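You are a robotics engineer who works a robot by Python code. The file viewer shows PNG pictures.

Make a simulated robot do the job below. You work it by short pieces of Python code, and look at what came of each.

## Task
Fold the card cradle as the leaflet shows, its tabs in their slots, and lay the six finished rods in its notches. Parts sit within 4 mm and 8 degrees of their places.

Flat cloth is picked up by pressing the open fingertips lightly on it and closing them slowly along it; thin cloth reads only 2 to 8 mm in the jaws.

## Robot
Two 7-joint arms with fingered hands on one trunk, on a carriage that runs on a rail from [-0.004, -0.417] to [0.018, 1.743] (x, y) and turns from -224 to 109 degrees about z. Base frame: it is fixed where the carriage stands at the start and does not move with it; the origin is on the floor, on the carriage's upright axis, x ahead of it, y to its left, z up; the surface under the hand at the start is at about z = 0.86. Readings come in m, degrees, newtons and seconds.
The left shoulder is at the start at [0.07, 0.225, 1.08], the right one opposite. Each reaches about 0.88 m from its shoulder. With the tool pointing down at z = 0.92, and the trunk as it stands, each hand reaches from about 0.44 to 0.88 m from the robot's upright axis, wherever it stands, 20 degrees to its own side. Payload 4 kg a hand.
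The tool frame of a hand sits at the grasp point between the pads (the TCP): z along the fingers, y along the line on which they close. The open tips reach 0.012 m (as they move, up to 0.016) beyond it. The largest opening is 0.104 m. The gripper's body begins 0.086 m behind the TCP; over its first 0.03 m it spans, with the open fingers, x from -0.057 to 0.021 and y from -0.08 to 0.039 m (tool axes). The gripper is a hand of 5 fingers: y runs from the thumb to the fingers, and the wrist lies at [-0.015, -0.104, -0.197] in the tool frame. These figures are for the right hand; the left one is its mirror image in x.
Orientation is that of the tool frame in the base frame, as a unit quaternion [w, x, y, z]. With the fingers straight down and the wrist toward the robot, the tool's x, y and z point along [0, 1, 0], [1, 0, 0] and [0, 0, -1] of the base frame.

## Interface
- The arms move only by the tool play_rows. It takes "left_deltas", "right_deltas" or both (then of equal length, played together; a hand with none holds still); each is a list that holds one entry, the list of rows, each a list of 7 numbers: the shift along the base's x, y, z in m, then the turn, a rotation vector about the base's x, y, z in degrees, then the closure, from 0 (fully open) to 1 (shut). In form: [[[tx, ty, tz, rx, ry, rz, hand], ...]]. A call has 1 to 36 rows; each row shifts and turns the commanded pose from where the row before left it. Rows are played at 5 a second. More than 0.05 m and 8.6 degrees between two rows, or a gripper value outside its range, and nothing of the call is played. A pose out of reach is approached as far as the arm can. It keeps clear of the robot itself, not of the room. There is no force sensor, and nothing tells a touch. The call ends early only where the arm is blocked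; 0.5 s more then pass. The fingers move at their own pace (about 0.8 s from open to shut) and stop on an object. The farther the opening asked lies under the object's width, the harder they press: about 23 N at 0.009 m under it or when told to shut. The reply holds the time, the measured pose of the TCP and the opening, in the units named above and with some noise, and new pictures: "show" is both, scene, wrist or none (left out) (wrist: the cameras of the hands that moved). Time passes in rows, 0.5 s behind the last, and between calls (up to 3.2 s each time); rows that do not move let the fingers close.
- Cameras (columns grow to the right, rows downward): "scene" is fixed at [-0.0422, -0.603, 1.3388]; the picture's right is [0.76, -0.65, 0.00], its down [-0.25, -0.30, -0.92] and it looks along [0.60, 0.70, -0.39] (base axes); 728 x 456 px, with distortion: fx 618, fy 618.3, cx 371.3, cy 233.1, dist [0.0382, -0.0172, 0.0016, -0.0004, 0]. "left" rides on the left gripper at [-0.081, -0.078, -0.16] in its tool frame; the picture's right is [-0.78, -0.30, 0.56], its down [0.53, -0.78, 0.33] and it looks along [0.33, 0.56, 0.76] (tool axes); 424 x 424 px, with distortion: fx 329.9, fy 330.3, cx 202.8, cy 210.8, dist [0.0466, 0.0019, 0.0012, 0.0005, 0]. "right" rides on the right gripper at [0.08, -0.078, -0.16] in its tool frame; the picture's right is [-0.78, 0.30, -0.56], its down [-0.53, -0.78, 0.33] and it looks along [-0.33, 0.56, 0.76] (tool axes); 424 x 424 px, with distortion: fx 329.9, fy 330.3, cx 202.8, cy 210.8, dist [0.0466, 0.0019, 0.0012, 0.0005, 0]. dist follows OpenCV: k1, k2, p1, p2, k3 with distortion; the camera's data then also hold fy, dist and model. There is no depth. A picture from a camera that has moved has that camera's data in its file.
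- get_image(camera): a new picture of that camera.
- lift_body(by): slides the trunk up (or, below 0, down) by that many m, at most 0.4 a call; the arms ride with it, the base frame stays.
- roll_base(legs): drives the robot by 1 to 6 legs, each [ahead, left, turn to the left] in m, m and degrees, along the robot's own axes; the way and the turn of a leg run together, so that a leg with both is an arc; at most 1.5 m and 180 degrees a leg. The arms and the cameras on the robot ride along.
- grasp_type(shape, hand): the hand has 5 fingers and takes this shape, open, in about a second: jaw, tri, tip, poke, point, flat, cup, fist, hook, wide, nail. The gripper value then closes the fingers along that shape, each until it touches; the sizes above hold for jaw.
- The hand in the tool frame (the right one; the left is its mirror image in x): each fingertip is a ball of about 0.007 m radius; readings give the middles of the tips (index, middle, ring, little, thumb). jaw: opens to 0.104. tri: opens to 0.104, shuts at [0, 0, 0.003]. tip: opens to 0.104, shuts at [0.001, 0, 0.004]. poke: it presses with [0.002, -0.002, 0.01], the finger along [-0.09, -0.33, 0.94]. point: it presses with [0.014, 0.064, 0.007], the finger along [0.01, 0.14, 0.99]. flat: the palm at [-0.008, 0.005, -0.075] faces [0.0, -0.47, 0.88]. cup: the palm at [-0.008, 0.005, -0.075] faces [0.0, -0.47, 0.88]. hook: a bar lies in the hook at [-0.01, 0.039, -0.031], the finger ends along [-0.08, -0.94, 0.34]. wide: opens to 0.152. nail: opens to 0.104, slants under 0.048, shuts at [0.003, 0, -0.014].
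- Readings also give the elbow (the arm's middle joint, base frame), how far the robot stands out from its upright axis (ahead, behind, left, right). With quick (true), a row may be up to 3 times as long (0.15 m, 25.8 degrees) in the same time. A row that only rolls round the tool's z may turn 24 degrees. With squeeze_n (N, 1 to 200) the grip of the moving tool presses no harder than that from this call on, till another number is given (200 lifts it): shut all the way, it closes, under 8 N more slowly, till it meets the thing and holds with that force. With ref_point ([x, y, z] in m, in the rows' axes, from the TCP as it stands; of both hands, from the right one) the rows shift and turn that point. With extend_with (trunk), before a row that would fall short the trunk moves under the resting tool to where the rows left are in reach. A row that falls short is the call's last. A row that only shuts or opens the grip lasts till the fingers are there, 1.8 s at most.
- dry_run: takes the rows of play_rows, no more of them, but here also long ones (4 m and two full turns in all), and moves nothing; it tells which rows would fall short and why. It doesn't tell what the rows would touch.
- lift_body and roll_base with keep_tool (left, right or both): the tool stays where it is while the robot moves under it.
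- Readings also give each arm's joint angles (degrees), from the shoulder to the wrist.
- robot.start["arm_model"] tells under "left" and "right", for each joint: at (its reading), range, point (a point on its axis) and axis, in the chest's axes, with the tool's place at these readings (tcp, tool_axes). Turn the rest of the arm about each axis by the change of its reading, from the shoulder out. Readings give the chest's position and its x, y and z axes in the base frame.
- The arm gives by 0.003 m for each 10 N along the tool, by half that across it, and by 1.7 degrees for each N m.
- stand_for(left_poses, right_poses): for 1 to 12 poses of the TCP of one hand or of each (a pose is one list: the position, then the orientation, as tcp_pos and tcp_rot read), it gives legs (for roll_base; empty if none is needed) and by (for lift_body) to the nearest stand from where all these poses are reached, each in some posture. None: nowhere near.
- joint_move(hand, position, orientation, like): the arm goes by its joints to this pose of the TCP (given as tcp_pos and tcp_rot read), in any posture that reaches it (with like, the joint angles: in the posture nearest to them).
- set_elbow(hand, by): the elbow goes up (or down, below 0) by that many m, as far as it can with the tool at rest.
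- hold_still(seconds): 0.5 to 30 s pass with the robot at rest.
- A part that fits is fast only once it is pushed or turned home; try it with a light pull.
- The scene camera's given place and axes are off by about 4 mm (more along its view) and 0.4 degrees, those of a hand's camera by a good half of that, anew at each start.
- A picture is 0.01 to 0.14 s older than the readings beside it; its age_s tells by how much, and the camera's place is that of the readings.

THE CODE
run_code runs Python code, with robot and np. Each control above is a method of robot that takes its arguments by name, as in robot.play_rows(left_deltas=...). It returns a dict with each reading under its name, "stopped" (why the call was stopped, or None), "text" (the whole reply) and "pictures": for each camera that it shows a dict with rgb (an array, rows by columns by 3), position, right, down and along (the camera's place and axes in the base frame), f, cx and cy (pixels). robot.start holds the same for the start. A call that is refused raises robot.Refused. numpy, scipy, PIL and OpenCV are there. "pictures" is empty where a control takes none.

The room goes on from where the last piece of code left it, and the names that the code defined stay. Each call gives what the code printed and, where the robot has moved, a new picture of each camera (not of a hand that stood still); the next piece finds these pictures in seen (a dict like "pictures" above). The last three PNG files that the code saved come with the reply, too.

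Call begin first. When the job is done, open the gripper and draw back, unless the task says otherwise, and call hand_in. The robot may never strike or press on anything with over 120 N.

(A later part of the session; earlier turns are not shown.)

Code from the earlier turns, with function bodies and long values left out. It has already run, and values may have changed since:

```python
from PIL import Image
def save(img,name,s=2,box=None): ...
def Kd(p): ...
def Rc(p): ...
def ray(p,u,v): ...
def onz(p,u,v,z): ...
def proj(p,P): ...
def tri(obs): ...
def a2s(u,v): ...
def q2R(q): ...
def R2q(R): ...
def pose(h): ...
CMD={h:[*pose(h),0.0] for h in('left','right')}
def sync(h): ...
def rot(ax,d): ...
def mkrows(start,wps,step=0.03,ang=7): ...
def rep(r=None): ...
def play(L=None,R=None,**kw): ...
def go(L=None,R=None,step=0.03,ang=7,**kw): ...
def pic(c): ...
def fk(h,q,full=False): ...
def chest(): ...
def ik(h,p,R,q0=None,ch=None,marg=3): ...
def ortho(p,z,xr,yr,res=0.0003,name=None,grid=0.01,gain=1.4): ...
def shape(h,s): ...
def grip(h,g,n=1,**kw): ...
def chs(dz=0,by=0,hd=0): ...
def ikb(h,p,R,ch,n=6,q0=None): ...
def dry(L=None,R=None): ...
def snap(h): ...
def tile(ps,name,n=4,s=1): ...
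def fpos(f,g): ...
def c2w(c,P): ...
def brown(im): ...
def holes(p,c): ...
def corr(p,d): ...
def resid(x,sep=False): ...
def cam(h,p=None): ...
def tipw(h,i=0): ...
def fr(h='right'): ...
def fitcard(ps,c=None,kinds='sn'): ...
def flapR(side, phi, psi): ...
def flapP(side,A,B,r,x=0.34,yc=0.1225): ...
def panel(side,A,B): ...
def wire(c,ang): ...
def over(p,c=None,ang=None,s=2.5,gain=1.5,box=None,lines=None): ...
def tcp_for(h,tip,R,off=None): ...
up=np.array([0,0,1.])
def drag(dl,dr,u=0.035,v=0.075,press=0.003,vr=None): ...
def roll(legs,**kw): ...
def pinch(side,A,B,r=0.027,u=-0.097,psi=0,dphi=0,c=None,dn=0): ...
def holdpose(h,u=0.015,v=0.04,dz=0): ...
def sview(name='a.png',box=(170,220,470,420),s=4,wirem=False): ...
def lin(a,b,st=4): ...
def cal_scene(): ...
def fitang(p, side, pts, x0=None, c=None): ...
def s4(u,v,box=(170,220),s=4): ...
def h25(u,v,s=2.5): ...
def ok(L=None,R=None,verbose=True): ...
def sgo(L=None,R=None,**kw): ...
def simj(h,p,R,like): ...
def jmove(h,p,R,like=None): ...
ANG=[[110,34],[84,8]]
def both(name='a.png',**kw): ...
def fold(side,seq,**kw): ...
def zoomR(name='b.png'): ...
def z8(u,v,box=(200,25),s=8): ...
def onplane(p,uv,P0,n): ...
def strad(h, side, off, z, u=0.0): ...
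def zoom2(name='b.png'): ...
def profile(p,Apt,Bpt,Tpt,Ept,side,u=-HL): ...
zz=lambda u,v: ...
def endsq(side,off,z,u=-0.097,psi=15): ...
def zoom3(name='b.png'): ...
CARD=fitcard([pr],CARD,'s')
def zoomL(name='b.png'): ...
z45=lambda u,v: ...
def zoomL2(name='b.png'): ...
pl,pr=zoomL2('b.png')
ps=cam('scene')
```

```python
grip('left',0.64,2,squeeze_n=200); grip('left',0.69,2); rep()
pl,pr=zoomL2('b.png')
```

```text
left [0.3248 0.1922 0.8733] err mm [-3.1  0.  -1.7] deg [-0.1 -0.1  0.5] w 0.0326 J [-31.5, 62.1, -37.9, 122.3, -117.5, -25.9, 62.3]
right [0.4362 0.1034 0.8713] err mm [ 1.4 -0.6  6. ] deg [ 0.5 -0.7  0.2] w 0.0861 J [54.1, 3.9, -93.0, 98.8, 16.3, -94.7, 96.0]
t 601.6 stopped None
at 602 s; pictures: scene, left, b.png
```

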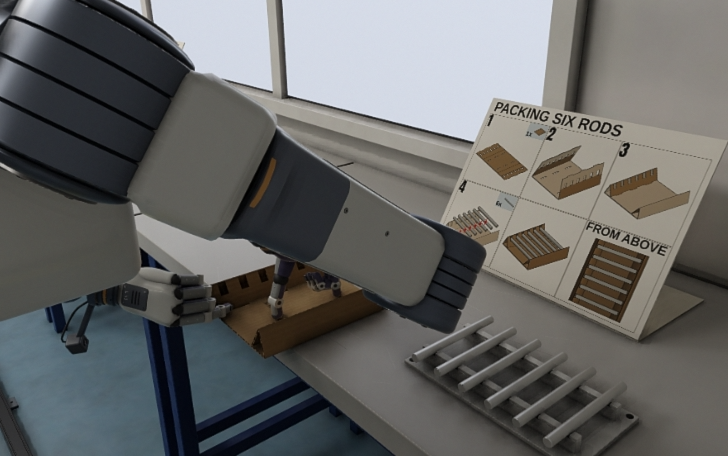

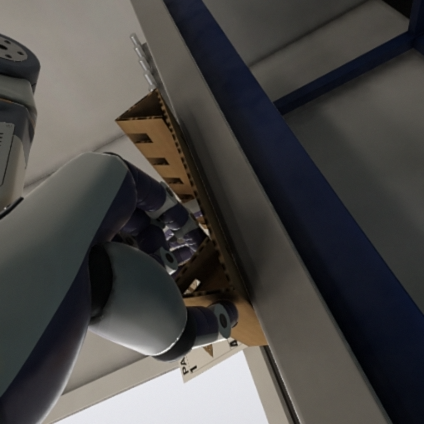

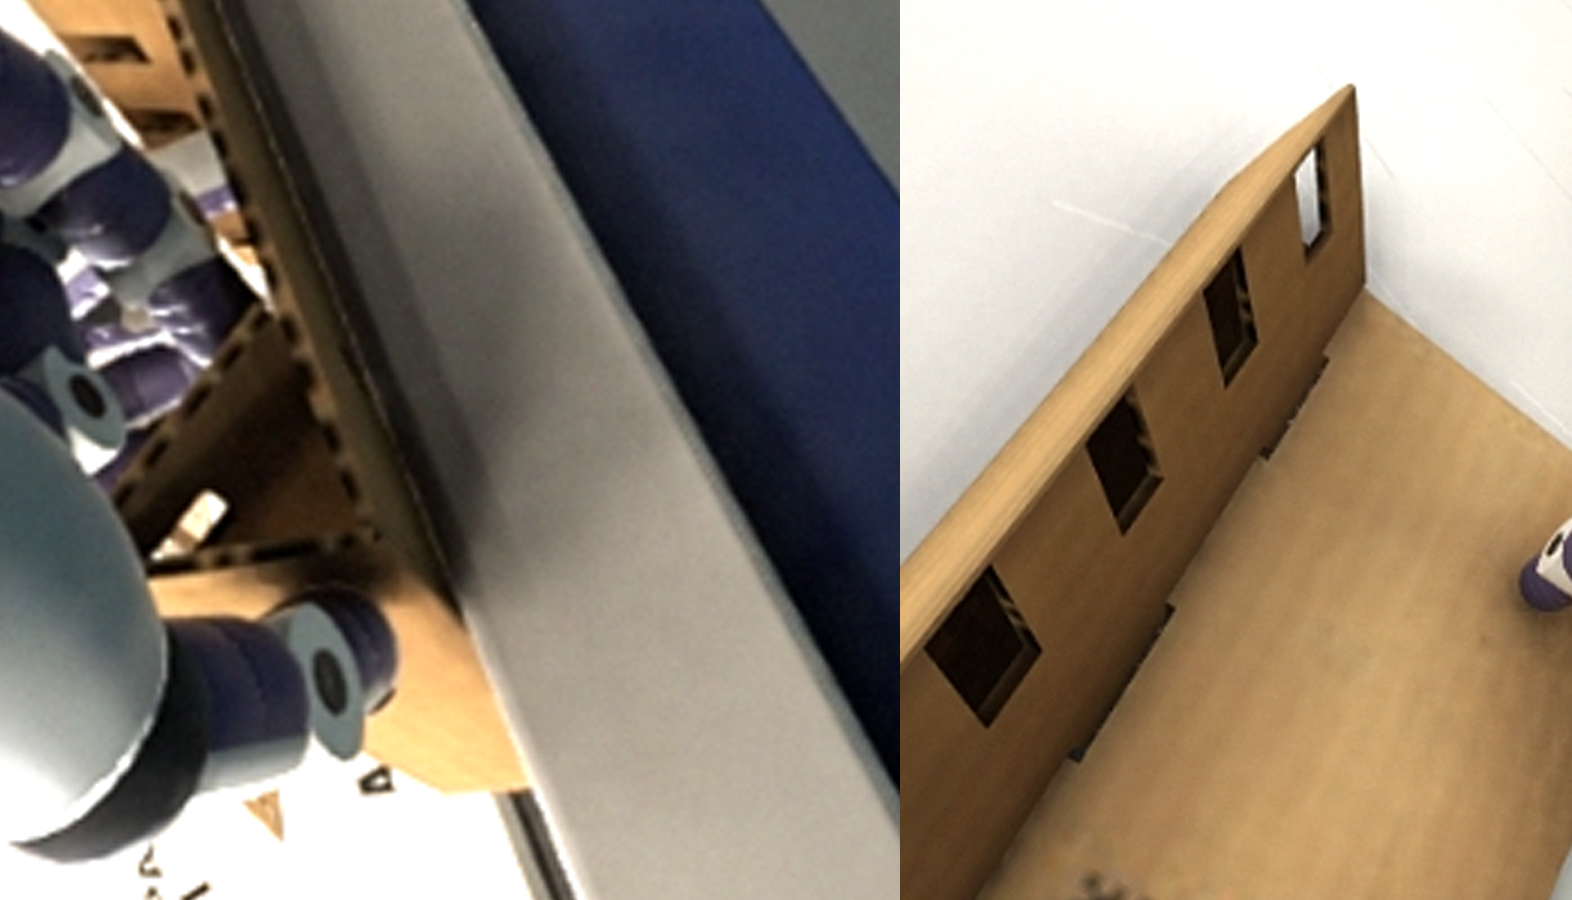

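```python
ims=[]
acc=np.mean([cam('right')['rgb'].astype(float) for _ in range(3)],0); pr=cam('right'); pr2=dict(pr); pr2['rgb']=acc
Image.fromarray(over(pr2,s=7,gain=2.0,lines=[],box=(20,70,190,290))).save('b.png')
acc=np.mean([cam('left')['rgb'].astype(float) for _ in range(3)],0); pl=cam('left'); pl2=dict(pl); pl2['rgb']=acc
Image.fromarray(over(pl2,s=10,gain=3.0,lines=[],box=(165,210,265,320))).save('c.png')
```

```text
at 608 s; pictures: b.png, c.png
```

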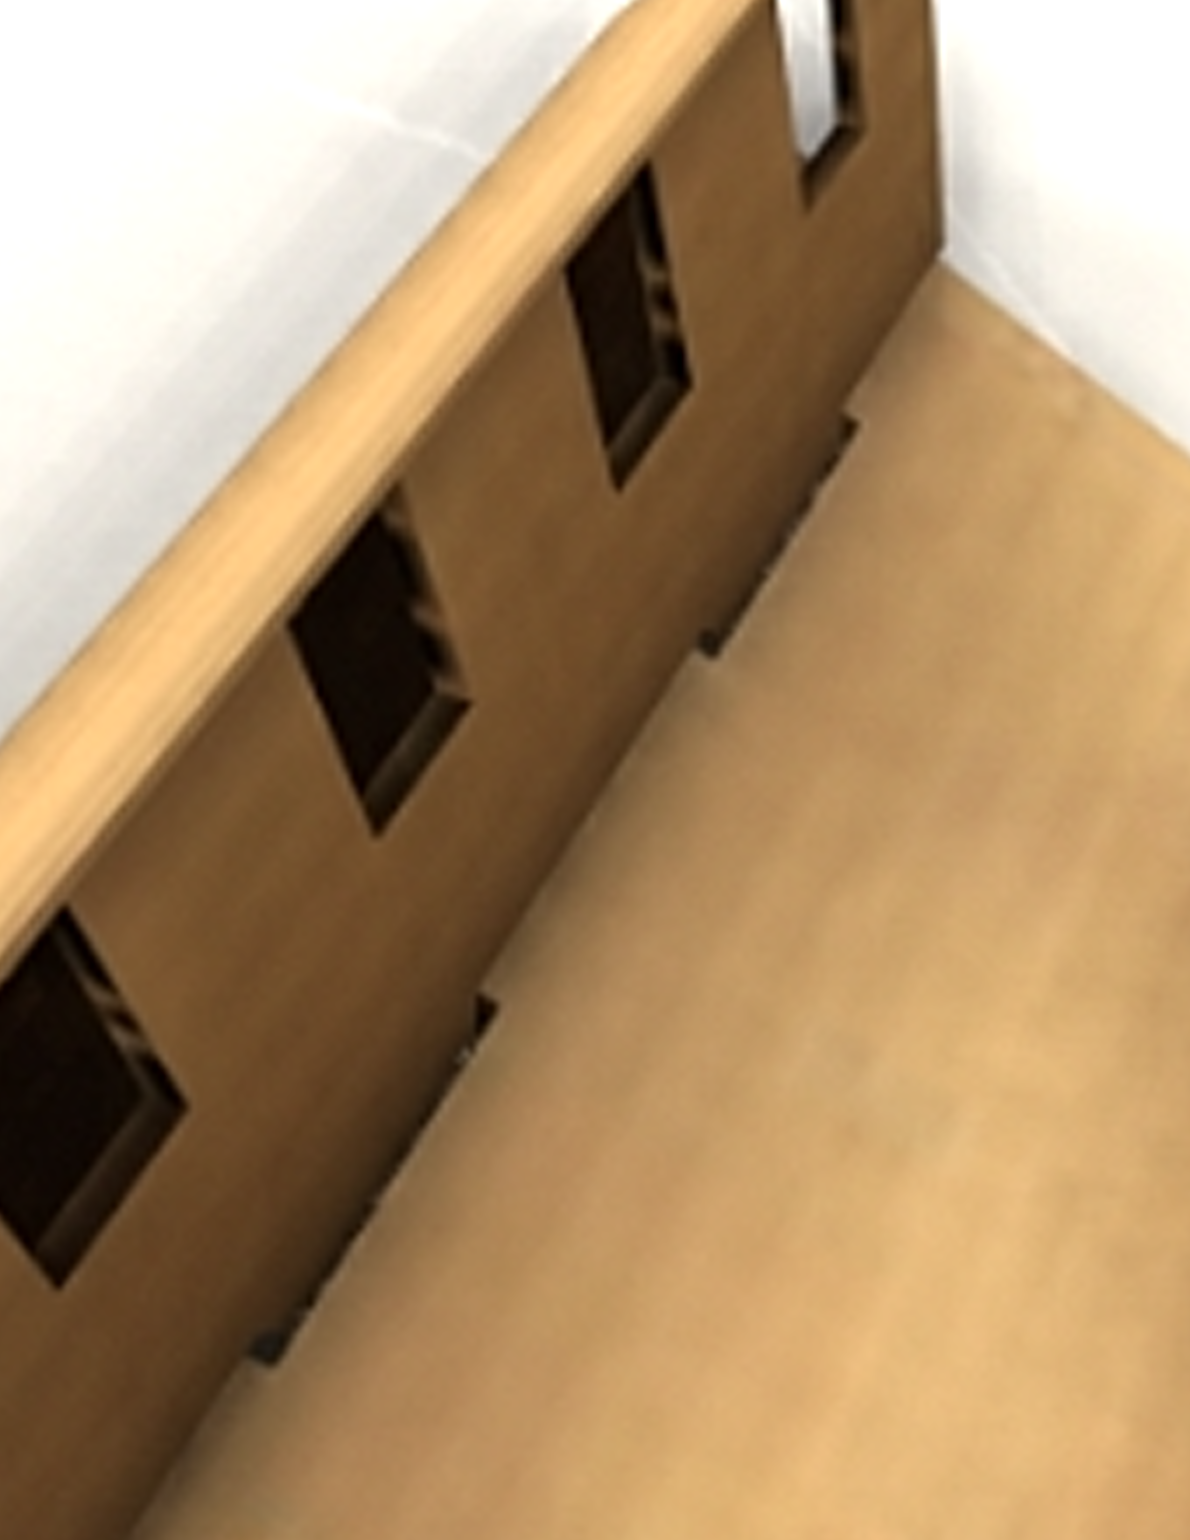

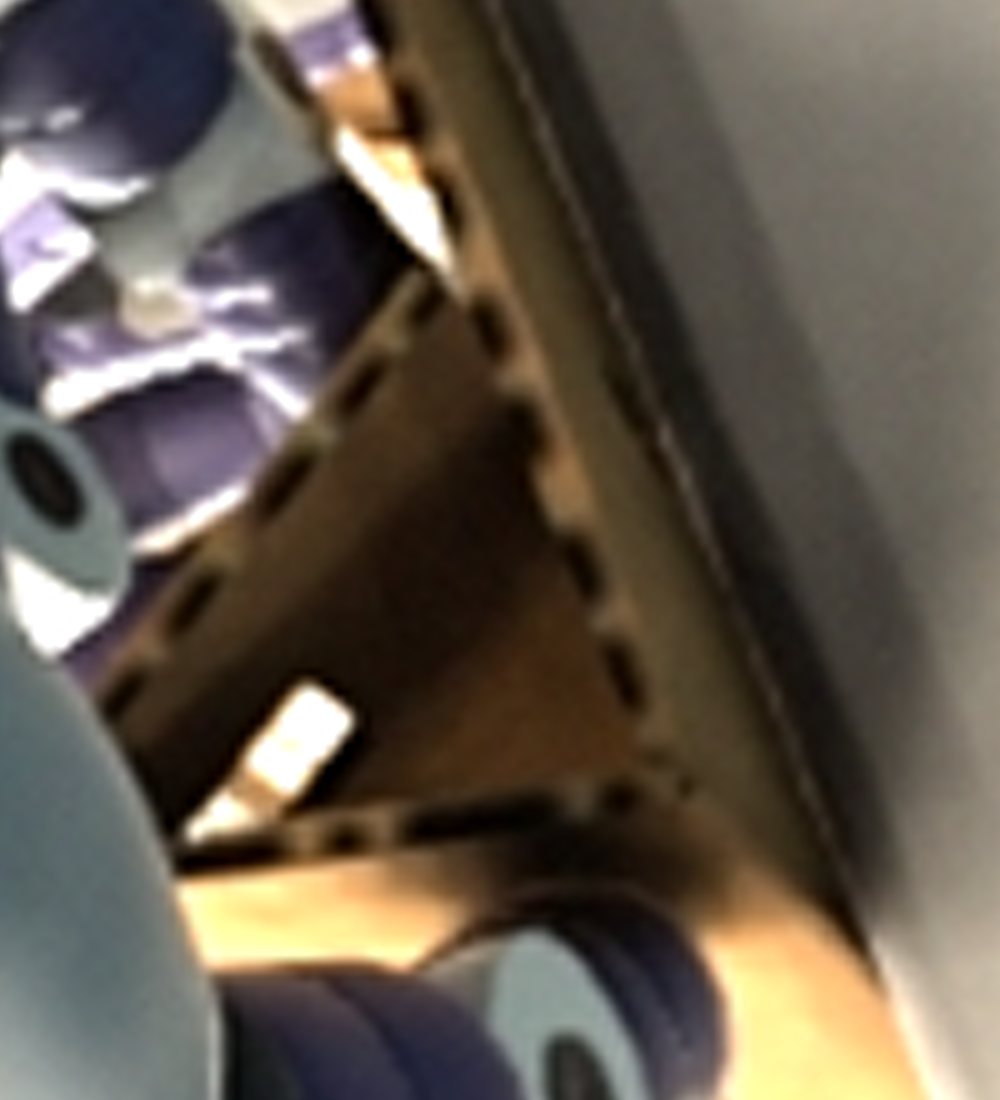

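```python
go(L=[(CMD['left'][0]+np.array([0,-0.0015,0]),None,0.735,3)]); grip('left',0.735,2); rep()
def avg(h,n=3):
    ps=[cam(h) for _ in range(n)]; p=dict(ps[-1]); p['rgb']=np.mean([q['rgb'].astype(float) for q in ps],0); return p
pr=avg('right',2); pl=avg('left',2)
a=over(pr,s=5,gain=2.0,lines=[],box=(20,70,190,290)); b=over(pl,s=10,gain=3.0,lines=[],box=(165,210,265,320))
Image.fromarray(np.hstack([a,b])).save('b.png')
```

```text
left [0.3253 0.1911 0.8752] err mm [-2.6  0.4  0.2] deg [-0.1 -0.   0.7] w 0.0277 J [-31.5, 61.9, -37.8, 122.4, -117.2, -25.7, 62.0]
right [0.4367 0.1034 0.8713] err mm [ 1.9 -0.6  6. ] deg [ 0.5 -0.8  0.1] w 0.0851 J [54.1, 3.9, -93.0, 98.8, 16.2, -94.7, 96.0]
t 611.7 stopped None
at 613 s; pictures: scene, left, b.png
```

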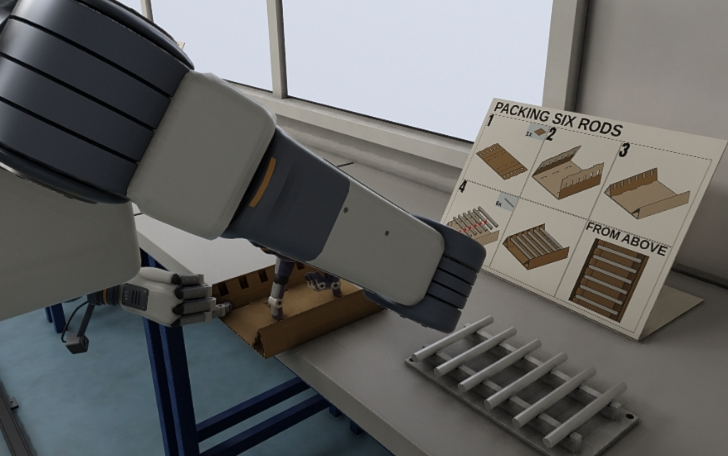

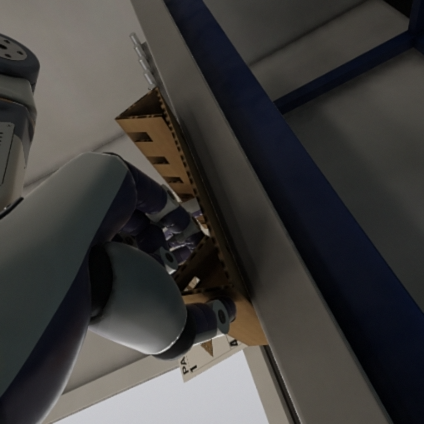

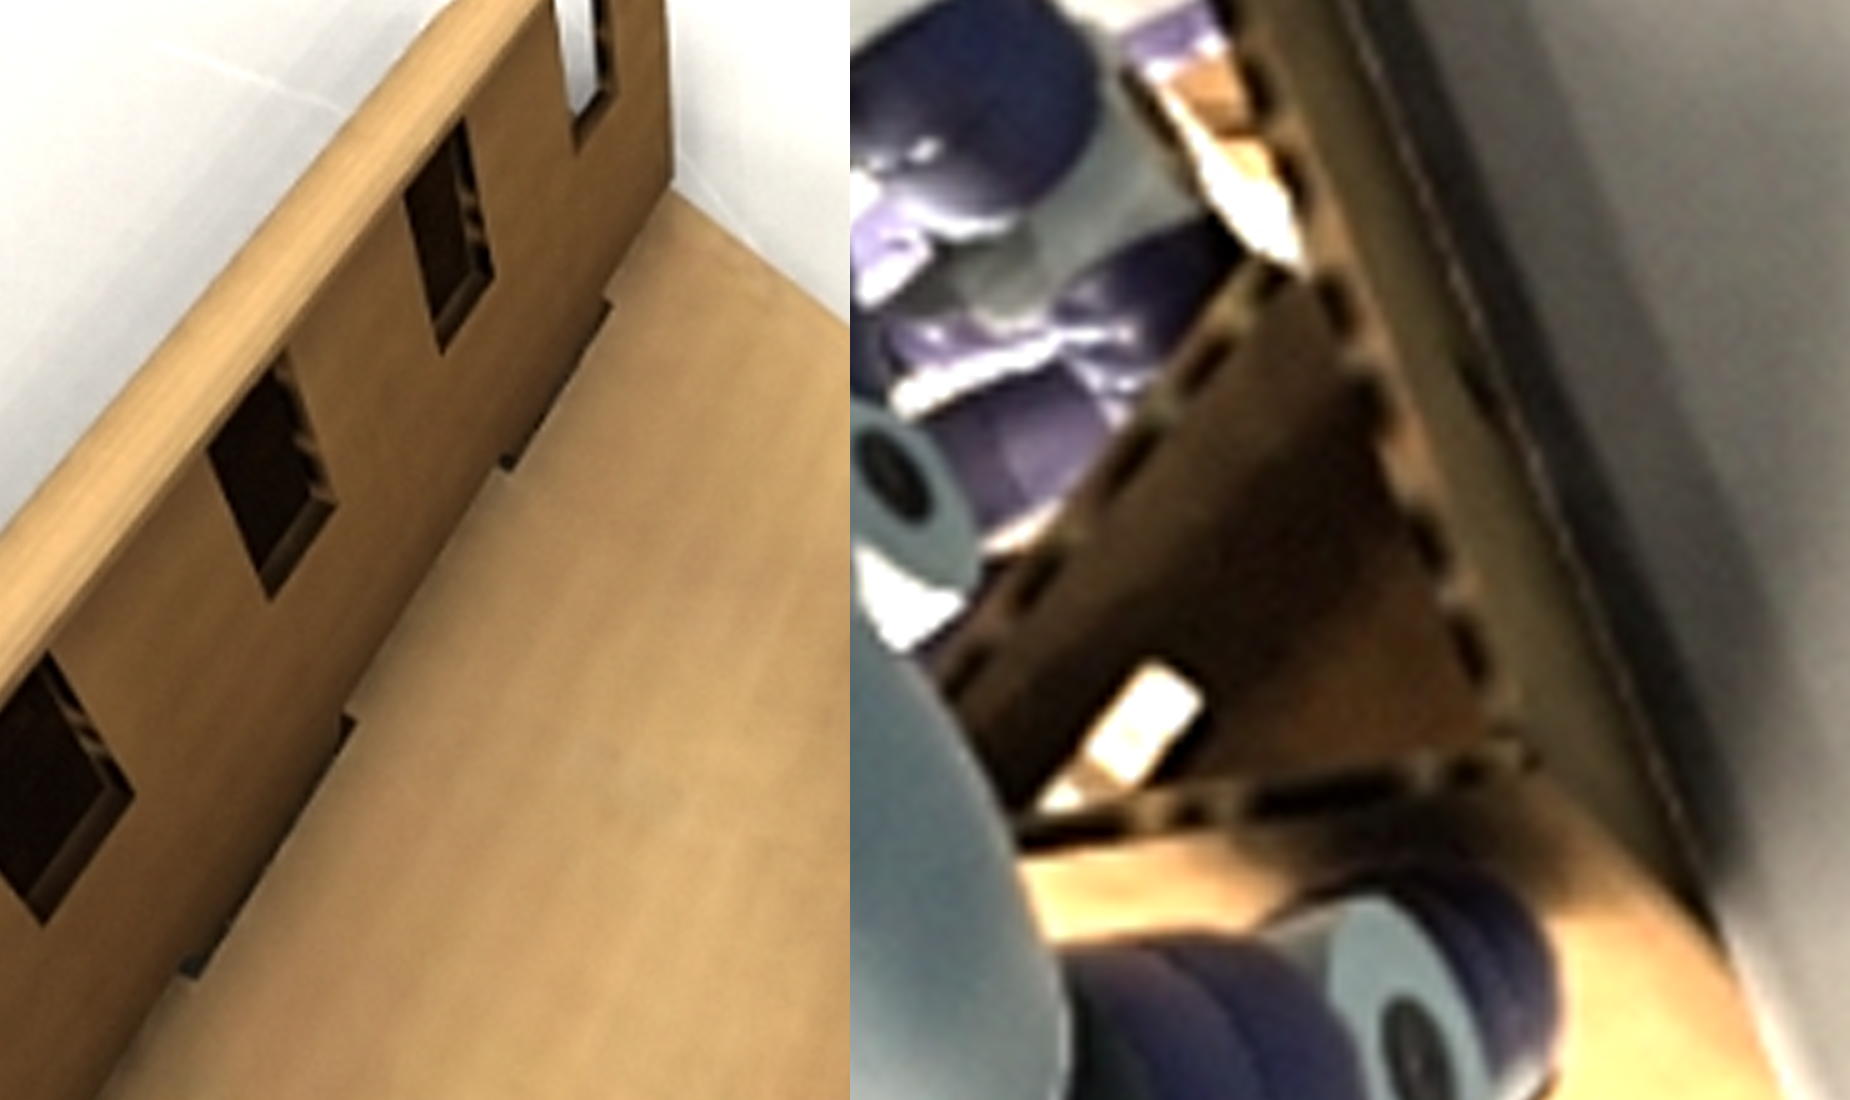

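```python
go(L=[(CMD['left'][0]+np.array([0,0,-0.002]),None,0.775,3)]); grip('left',0.775,2); rep()
pr=avg('right',2); pl=avg('left',2)
a=over(pr,s=5,gain=2.0,lines=[],box=(20,70,190,290)); b=over(pl,s=10,gain=3.0,lines=[],box=(165,210,265,320))
Image.fromarray(np.hstack([a,b])).save('b.png')
```

```text
left [0.324  0.1903 0.8742] err mm [-3.9 -0.4  1.2] deg [-0.1 -0.2  0.7] w 0.0238 J [-31.3, 61.7, -38.0, 122.2, -117.5, -25.8, 62.1]
right [0.4366 0.1034 0.8713] err mm [ 1.8 -0.6  6. ] deg [ 0.4 -0.9  0.1] w 0.0852 J [54.1, 4.0, -93.0, 98.8, 16.2, -94.6, 96.0]
t 617.8 stopped None
at 619 s; pictures: scene, b.png
```

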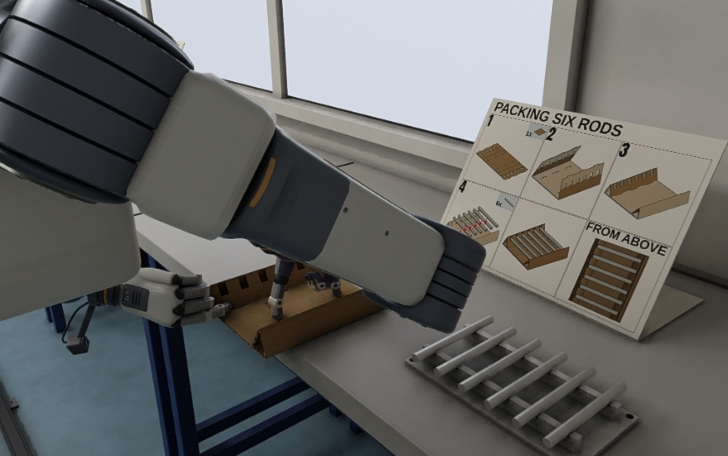

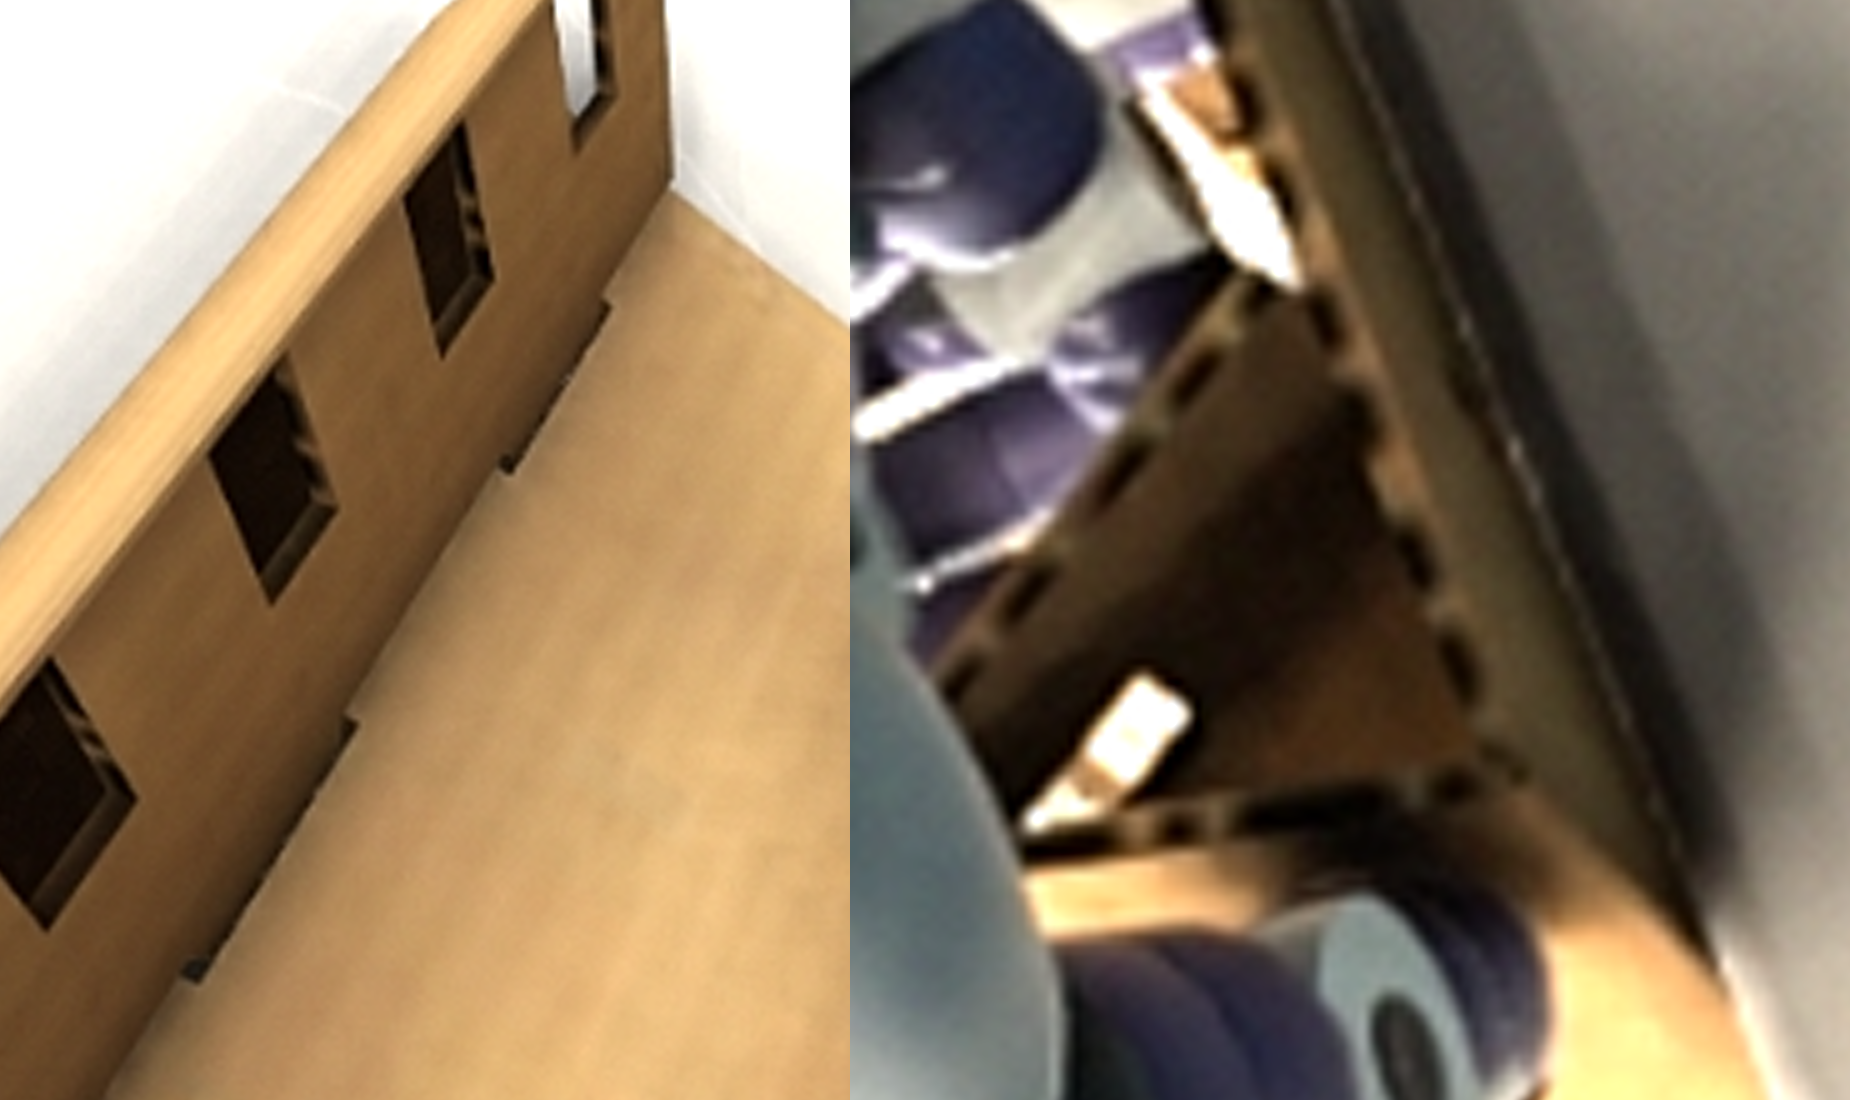

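```python
go(L=[(CMD['left'][0]+np.array([0,0,0.002]),None,0.68,5)]); go(L=[(CMD['left'][0]+np.array([0,0,0.002]),None,0.5,6)]); rep()
pr=avg('right',2); pl=avg('left',2)
a=over(pr,s=5,gain=2.0,lines=[],box=(20,70,190,290)); b=over(pl,s=10,gain=3.0,lines=[],box=(165,210,265,320))
Image.fromarray(np.hstack([a,b])).save('b.png')
```

```text
left [0.3238 0.1882 0.8756] err mm [-4.1 -2.5 -1.4] deg [-0.  -0.   0.4] w 0.051 J [-31.7, 61.7, -37.7, 122.7, -116.9, -25.4, 61.3]
right [0.4366 0.1033 0.8713] err mm [ 1.8 -0.7  6. ] deg [ 0.5 -1.   0.1] w 0.0852 J [54.1, 3.9, -93.0, 98.8, 16.2, -94.7, 96.0]
t 624.7 stopped None
at 626 s; pictures: scene, left, b.png
```

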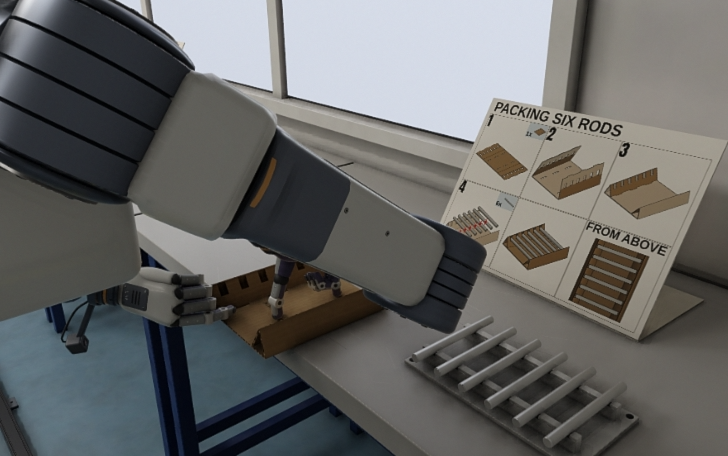

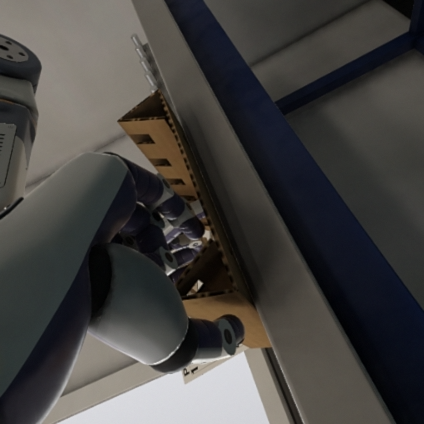

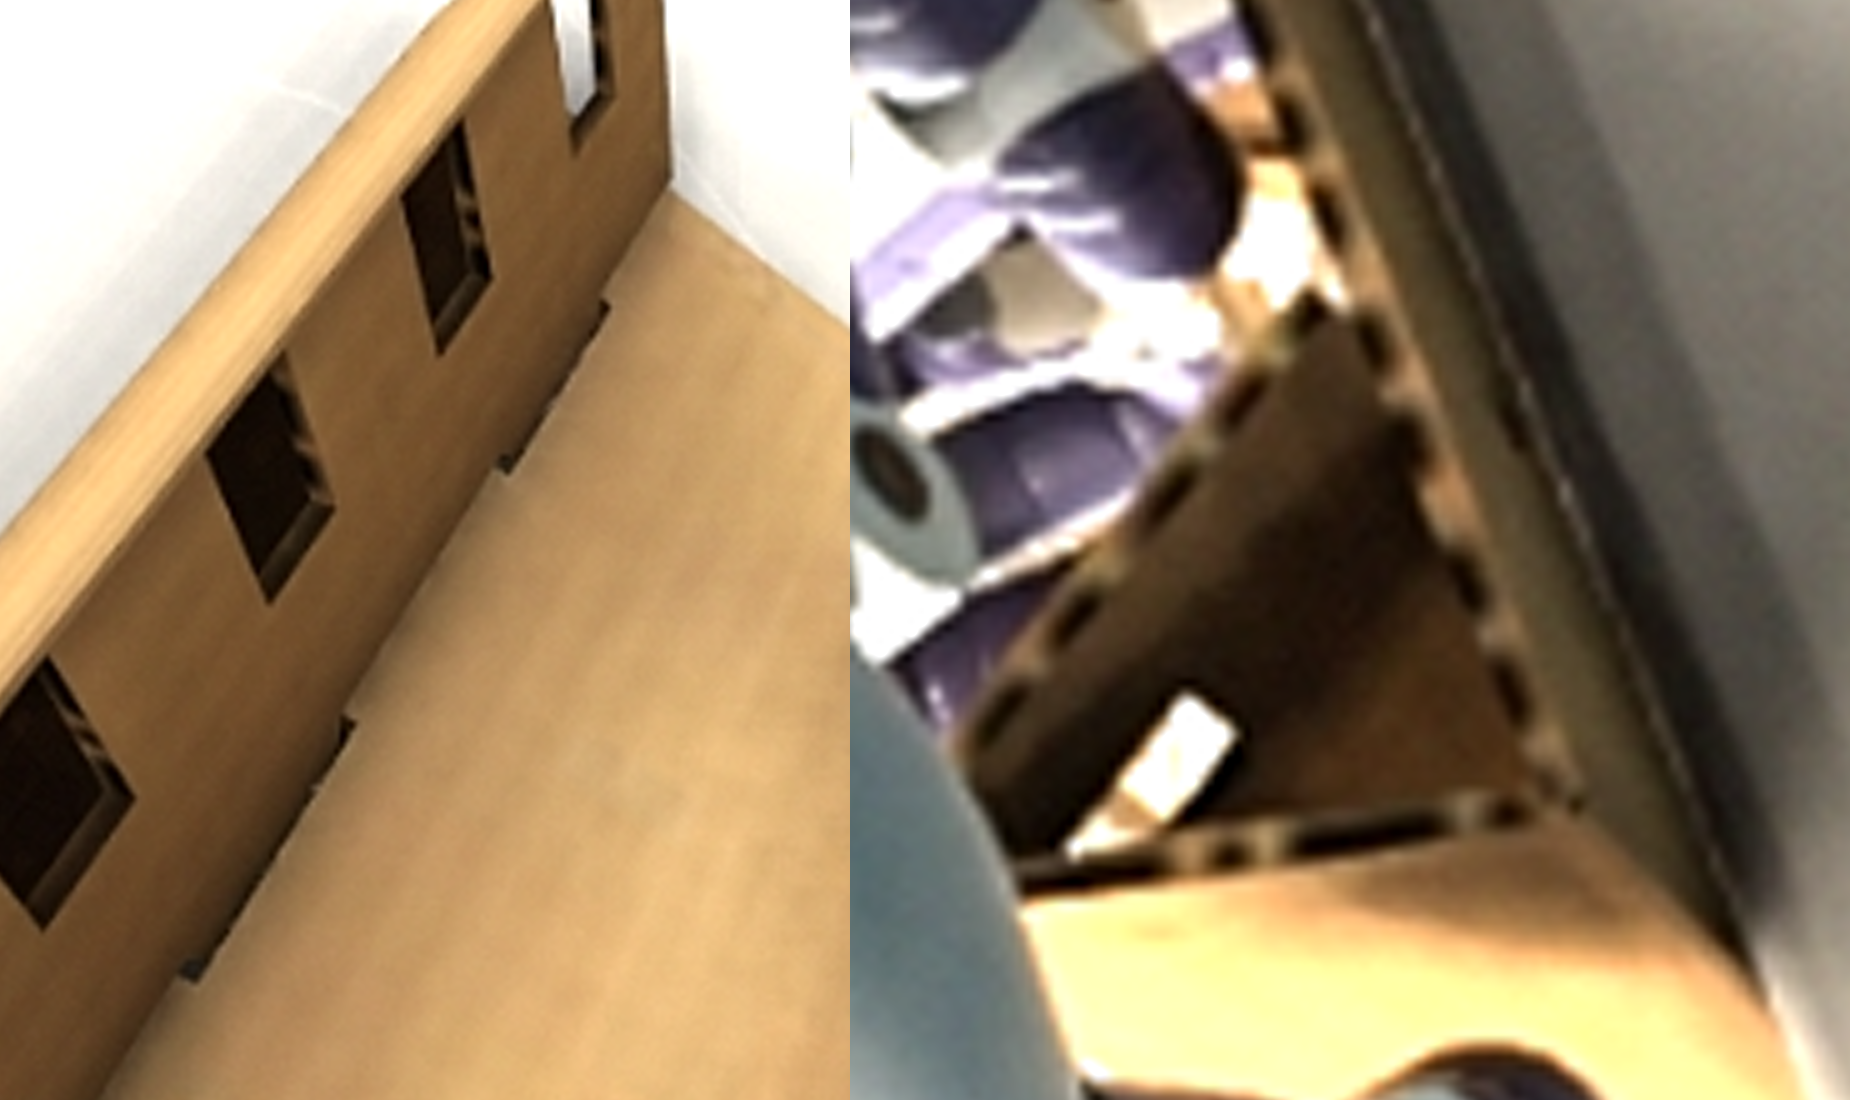

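```python
eu_=rot('z',CARD[3]).apply([1,0,0])
sgo(L=[(CMD['left'][0]-0.04*eu_+0.004*up,None,0.45)],step=0.008); rep()
pr=avg('right',2); pl=avg('left',2)
a=over(pr,s=4,gain=2.0,lines=[],box=(20,20,190,295)); b=over(pl,s=4.4,gain=2.6,lines=[],box=(100,80,330,330))
Image.fromarray(np.hstack([a,b])).save('b.png')
```

```text
left [0.2869 0.1904 0.8824] err mm [-1.  -1.5  1.4] deg [-0.2 -0.   0.4] w 0.0558 J [-38.9, 64.1, -37.5, 125.0, -119.0, -30.8, 59.7]
right [0.4366 0.1033 0.8713] err mm [ 1.8 -0.7  6. ] deg [ 0.5 -1.   0.1] w 0.0852 J [54.1, 3.9, -93.0, 98.8, 16.2, -94.7, 96.0]
t 630.1 stopped None
at 632 s; pictures: scene, left, b.png
```

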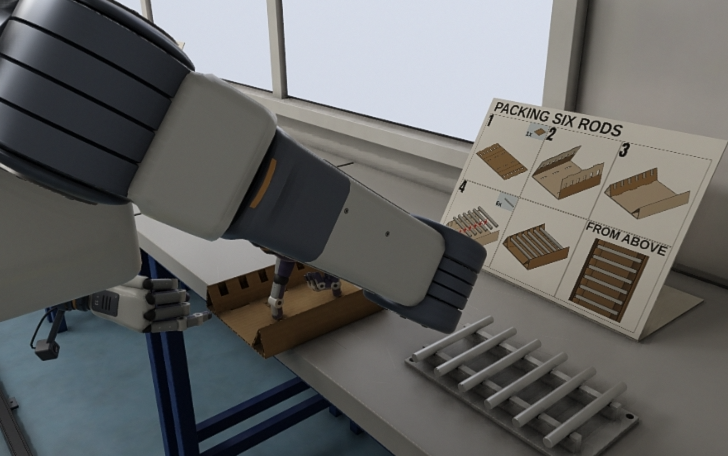

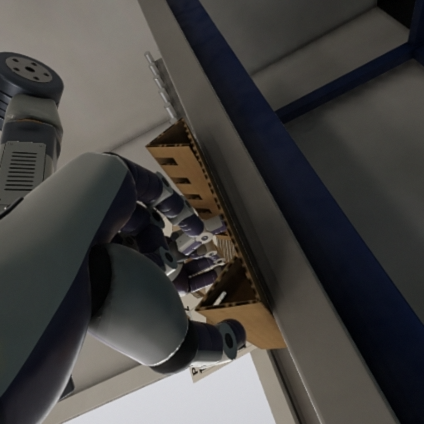

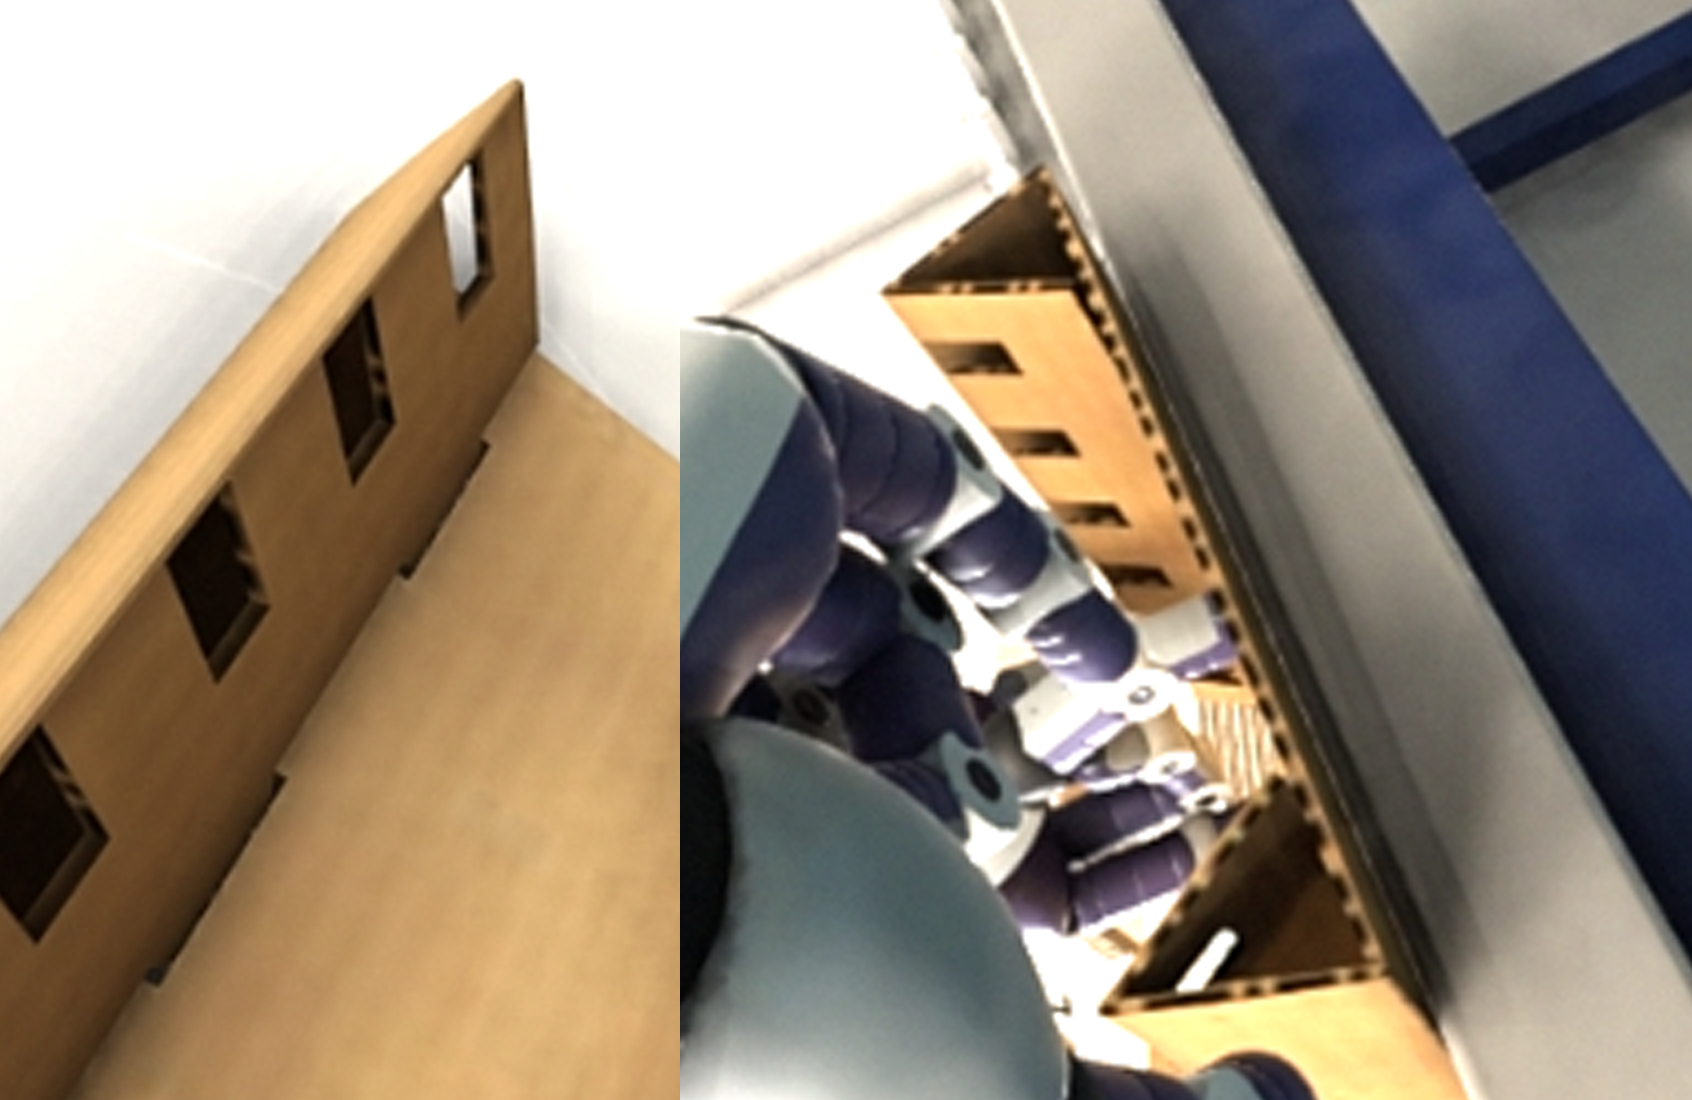

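```python
p0=CMD['right'][0].copy()
sgo(R=[(p0+0.0035*up,None)],step=0.002); rep()
pr0=cam('right')
sgo(R=[(CMD['right'][0]+np.array([0.025,0.003,0]),None)],step=0.003); rep()
pr1=cam('right')
Image.fromarray(np.hstack([over(pr0,s=2,gain=1.6,lines=[]),over(pr1,s=2,gain=1.6,lines=[])])).save('b.png')
```

```text
left [0.2849 0.1924 0.8807] err mm [-3.   0.5 -0.3] deg [-0.2 -0.   0.4] w 0.0558 J [-38.9, 64.1, -37.5, 124.9, -119.1, -30.9, 59.7]
right [0.4368 0.1031 0.8717] err mm [ 2.  -0.9  2.9] deg [ 0.2 -0.7  0.1] w 0.0865 J [54.1, 3.9, -92.9, 99.0, 16.2, -95.0, 95.9]
t 634.8 stopped None
left [0.2846 0.1924 0.8807] err mm [-3.3  0.5 -0.3] deg [-0.2 -0.   0.4] w 0.0558 J [-38.9, 64.1, -37.6, 124.9, -119.1, -30.9, 59.8]
right [0.4605 0.1054 0.8712] err mm [ 0.7 -1.6  2.4] deg [ 0.2 -0.7  0.1] w 0.0913 J [55.0, 3.5, -91.4, 95.0, 17.2, -92.0, 93.5]
t 637.9 stopped None
at 638 s; pictures: scene, right, b.png
```

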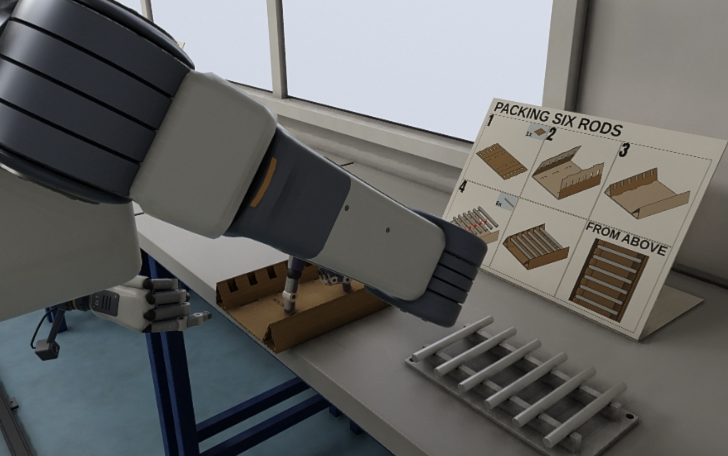

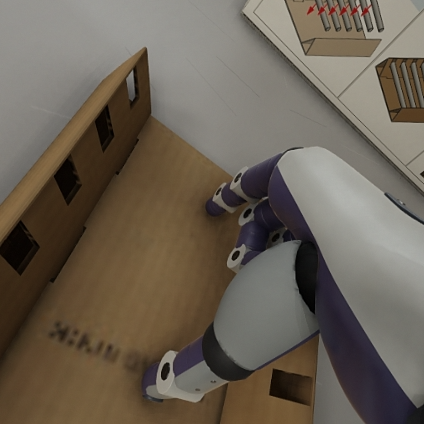

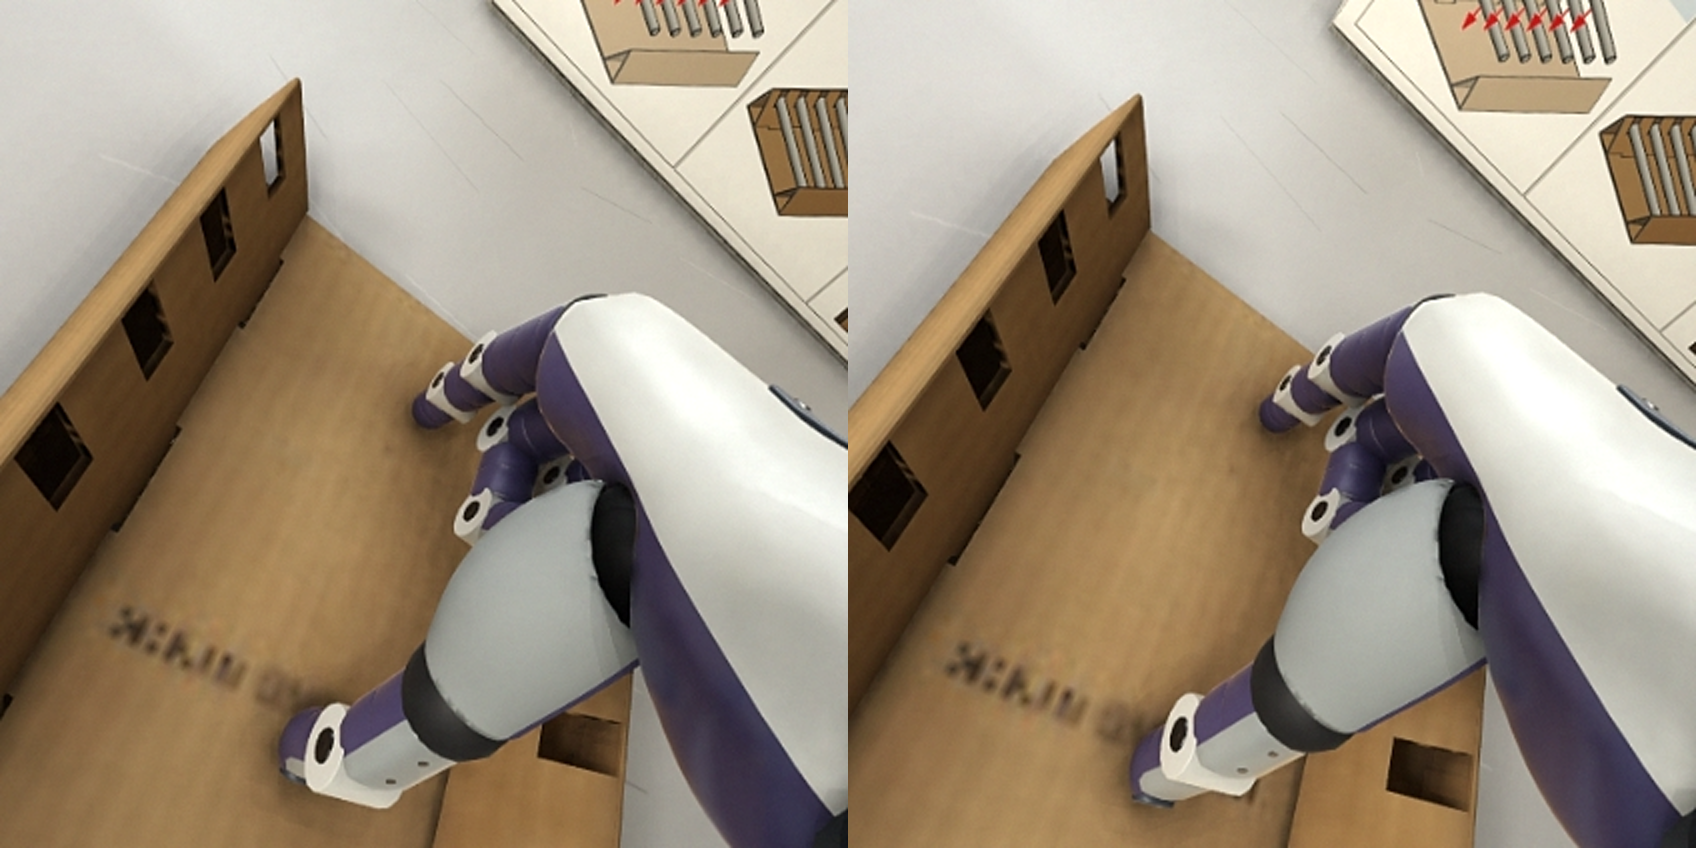

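```python
sgo(R=[(CMD['right'][0]+np.array([0.036,0.004,0]),None)],step=0.003); rep()
pr1=cam('right')
sgo(R=[(CMD['right'][0]+0.012*up,None)],step=0.003)
sgo(R=[(CMD['right'][0]+0.08*up,None)],step=0.02); rep()
pr2=cam('right')
Image.fromarray(np.hstack([over(pr1,s=2,gain=1.6,lines=[]),over(pr2,s=2,gain=1.6,lines=[])])).save('b.png')
```

```text
left [0.2855 0.192  0.8804] err mm [-2.4  0.1 -0.6] deg [-0.2 -0.   0.4] w 0.0558 J [-38.9, 64.1, -37.6, 124.9, -119.1, -30.9, 59.8]
right [0.4946 0.1096 0.872 ] err mm [-1.2 -1.4  3.2] deg [ 0.2 -0.4  0.1] w 0.084 J [56.8, 2.4, -89.9, 88.5, 19.4, -87.2, 90.3]
t 643.7 stopped None
left [0.2869 0.1927 0.8802] err mm [-1.   0.8 -0.8] deg [-0.2 -0.   0.4] w 0.0558 J [-39.0, 64.2, -37.5, 125.0, -119.1, -30.9, 59.7]
right [0.4934 0.109  0.9599] err mm [-2.4 -2.  -0.9] deg [ 0.2 -0.2  0.1] w 0.0949 J [63.8, 2.8, -84.2, 96.7, 26.8, -97.2, 88.2]
t 647.3 stopped None
at 648 s; pictures: scene, right, b.png
```

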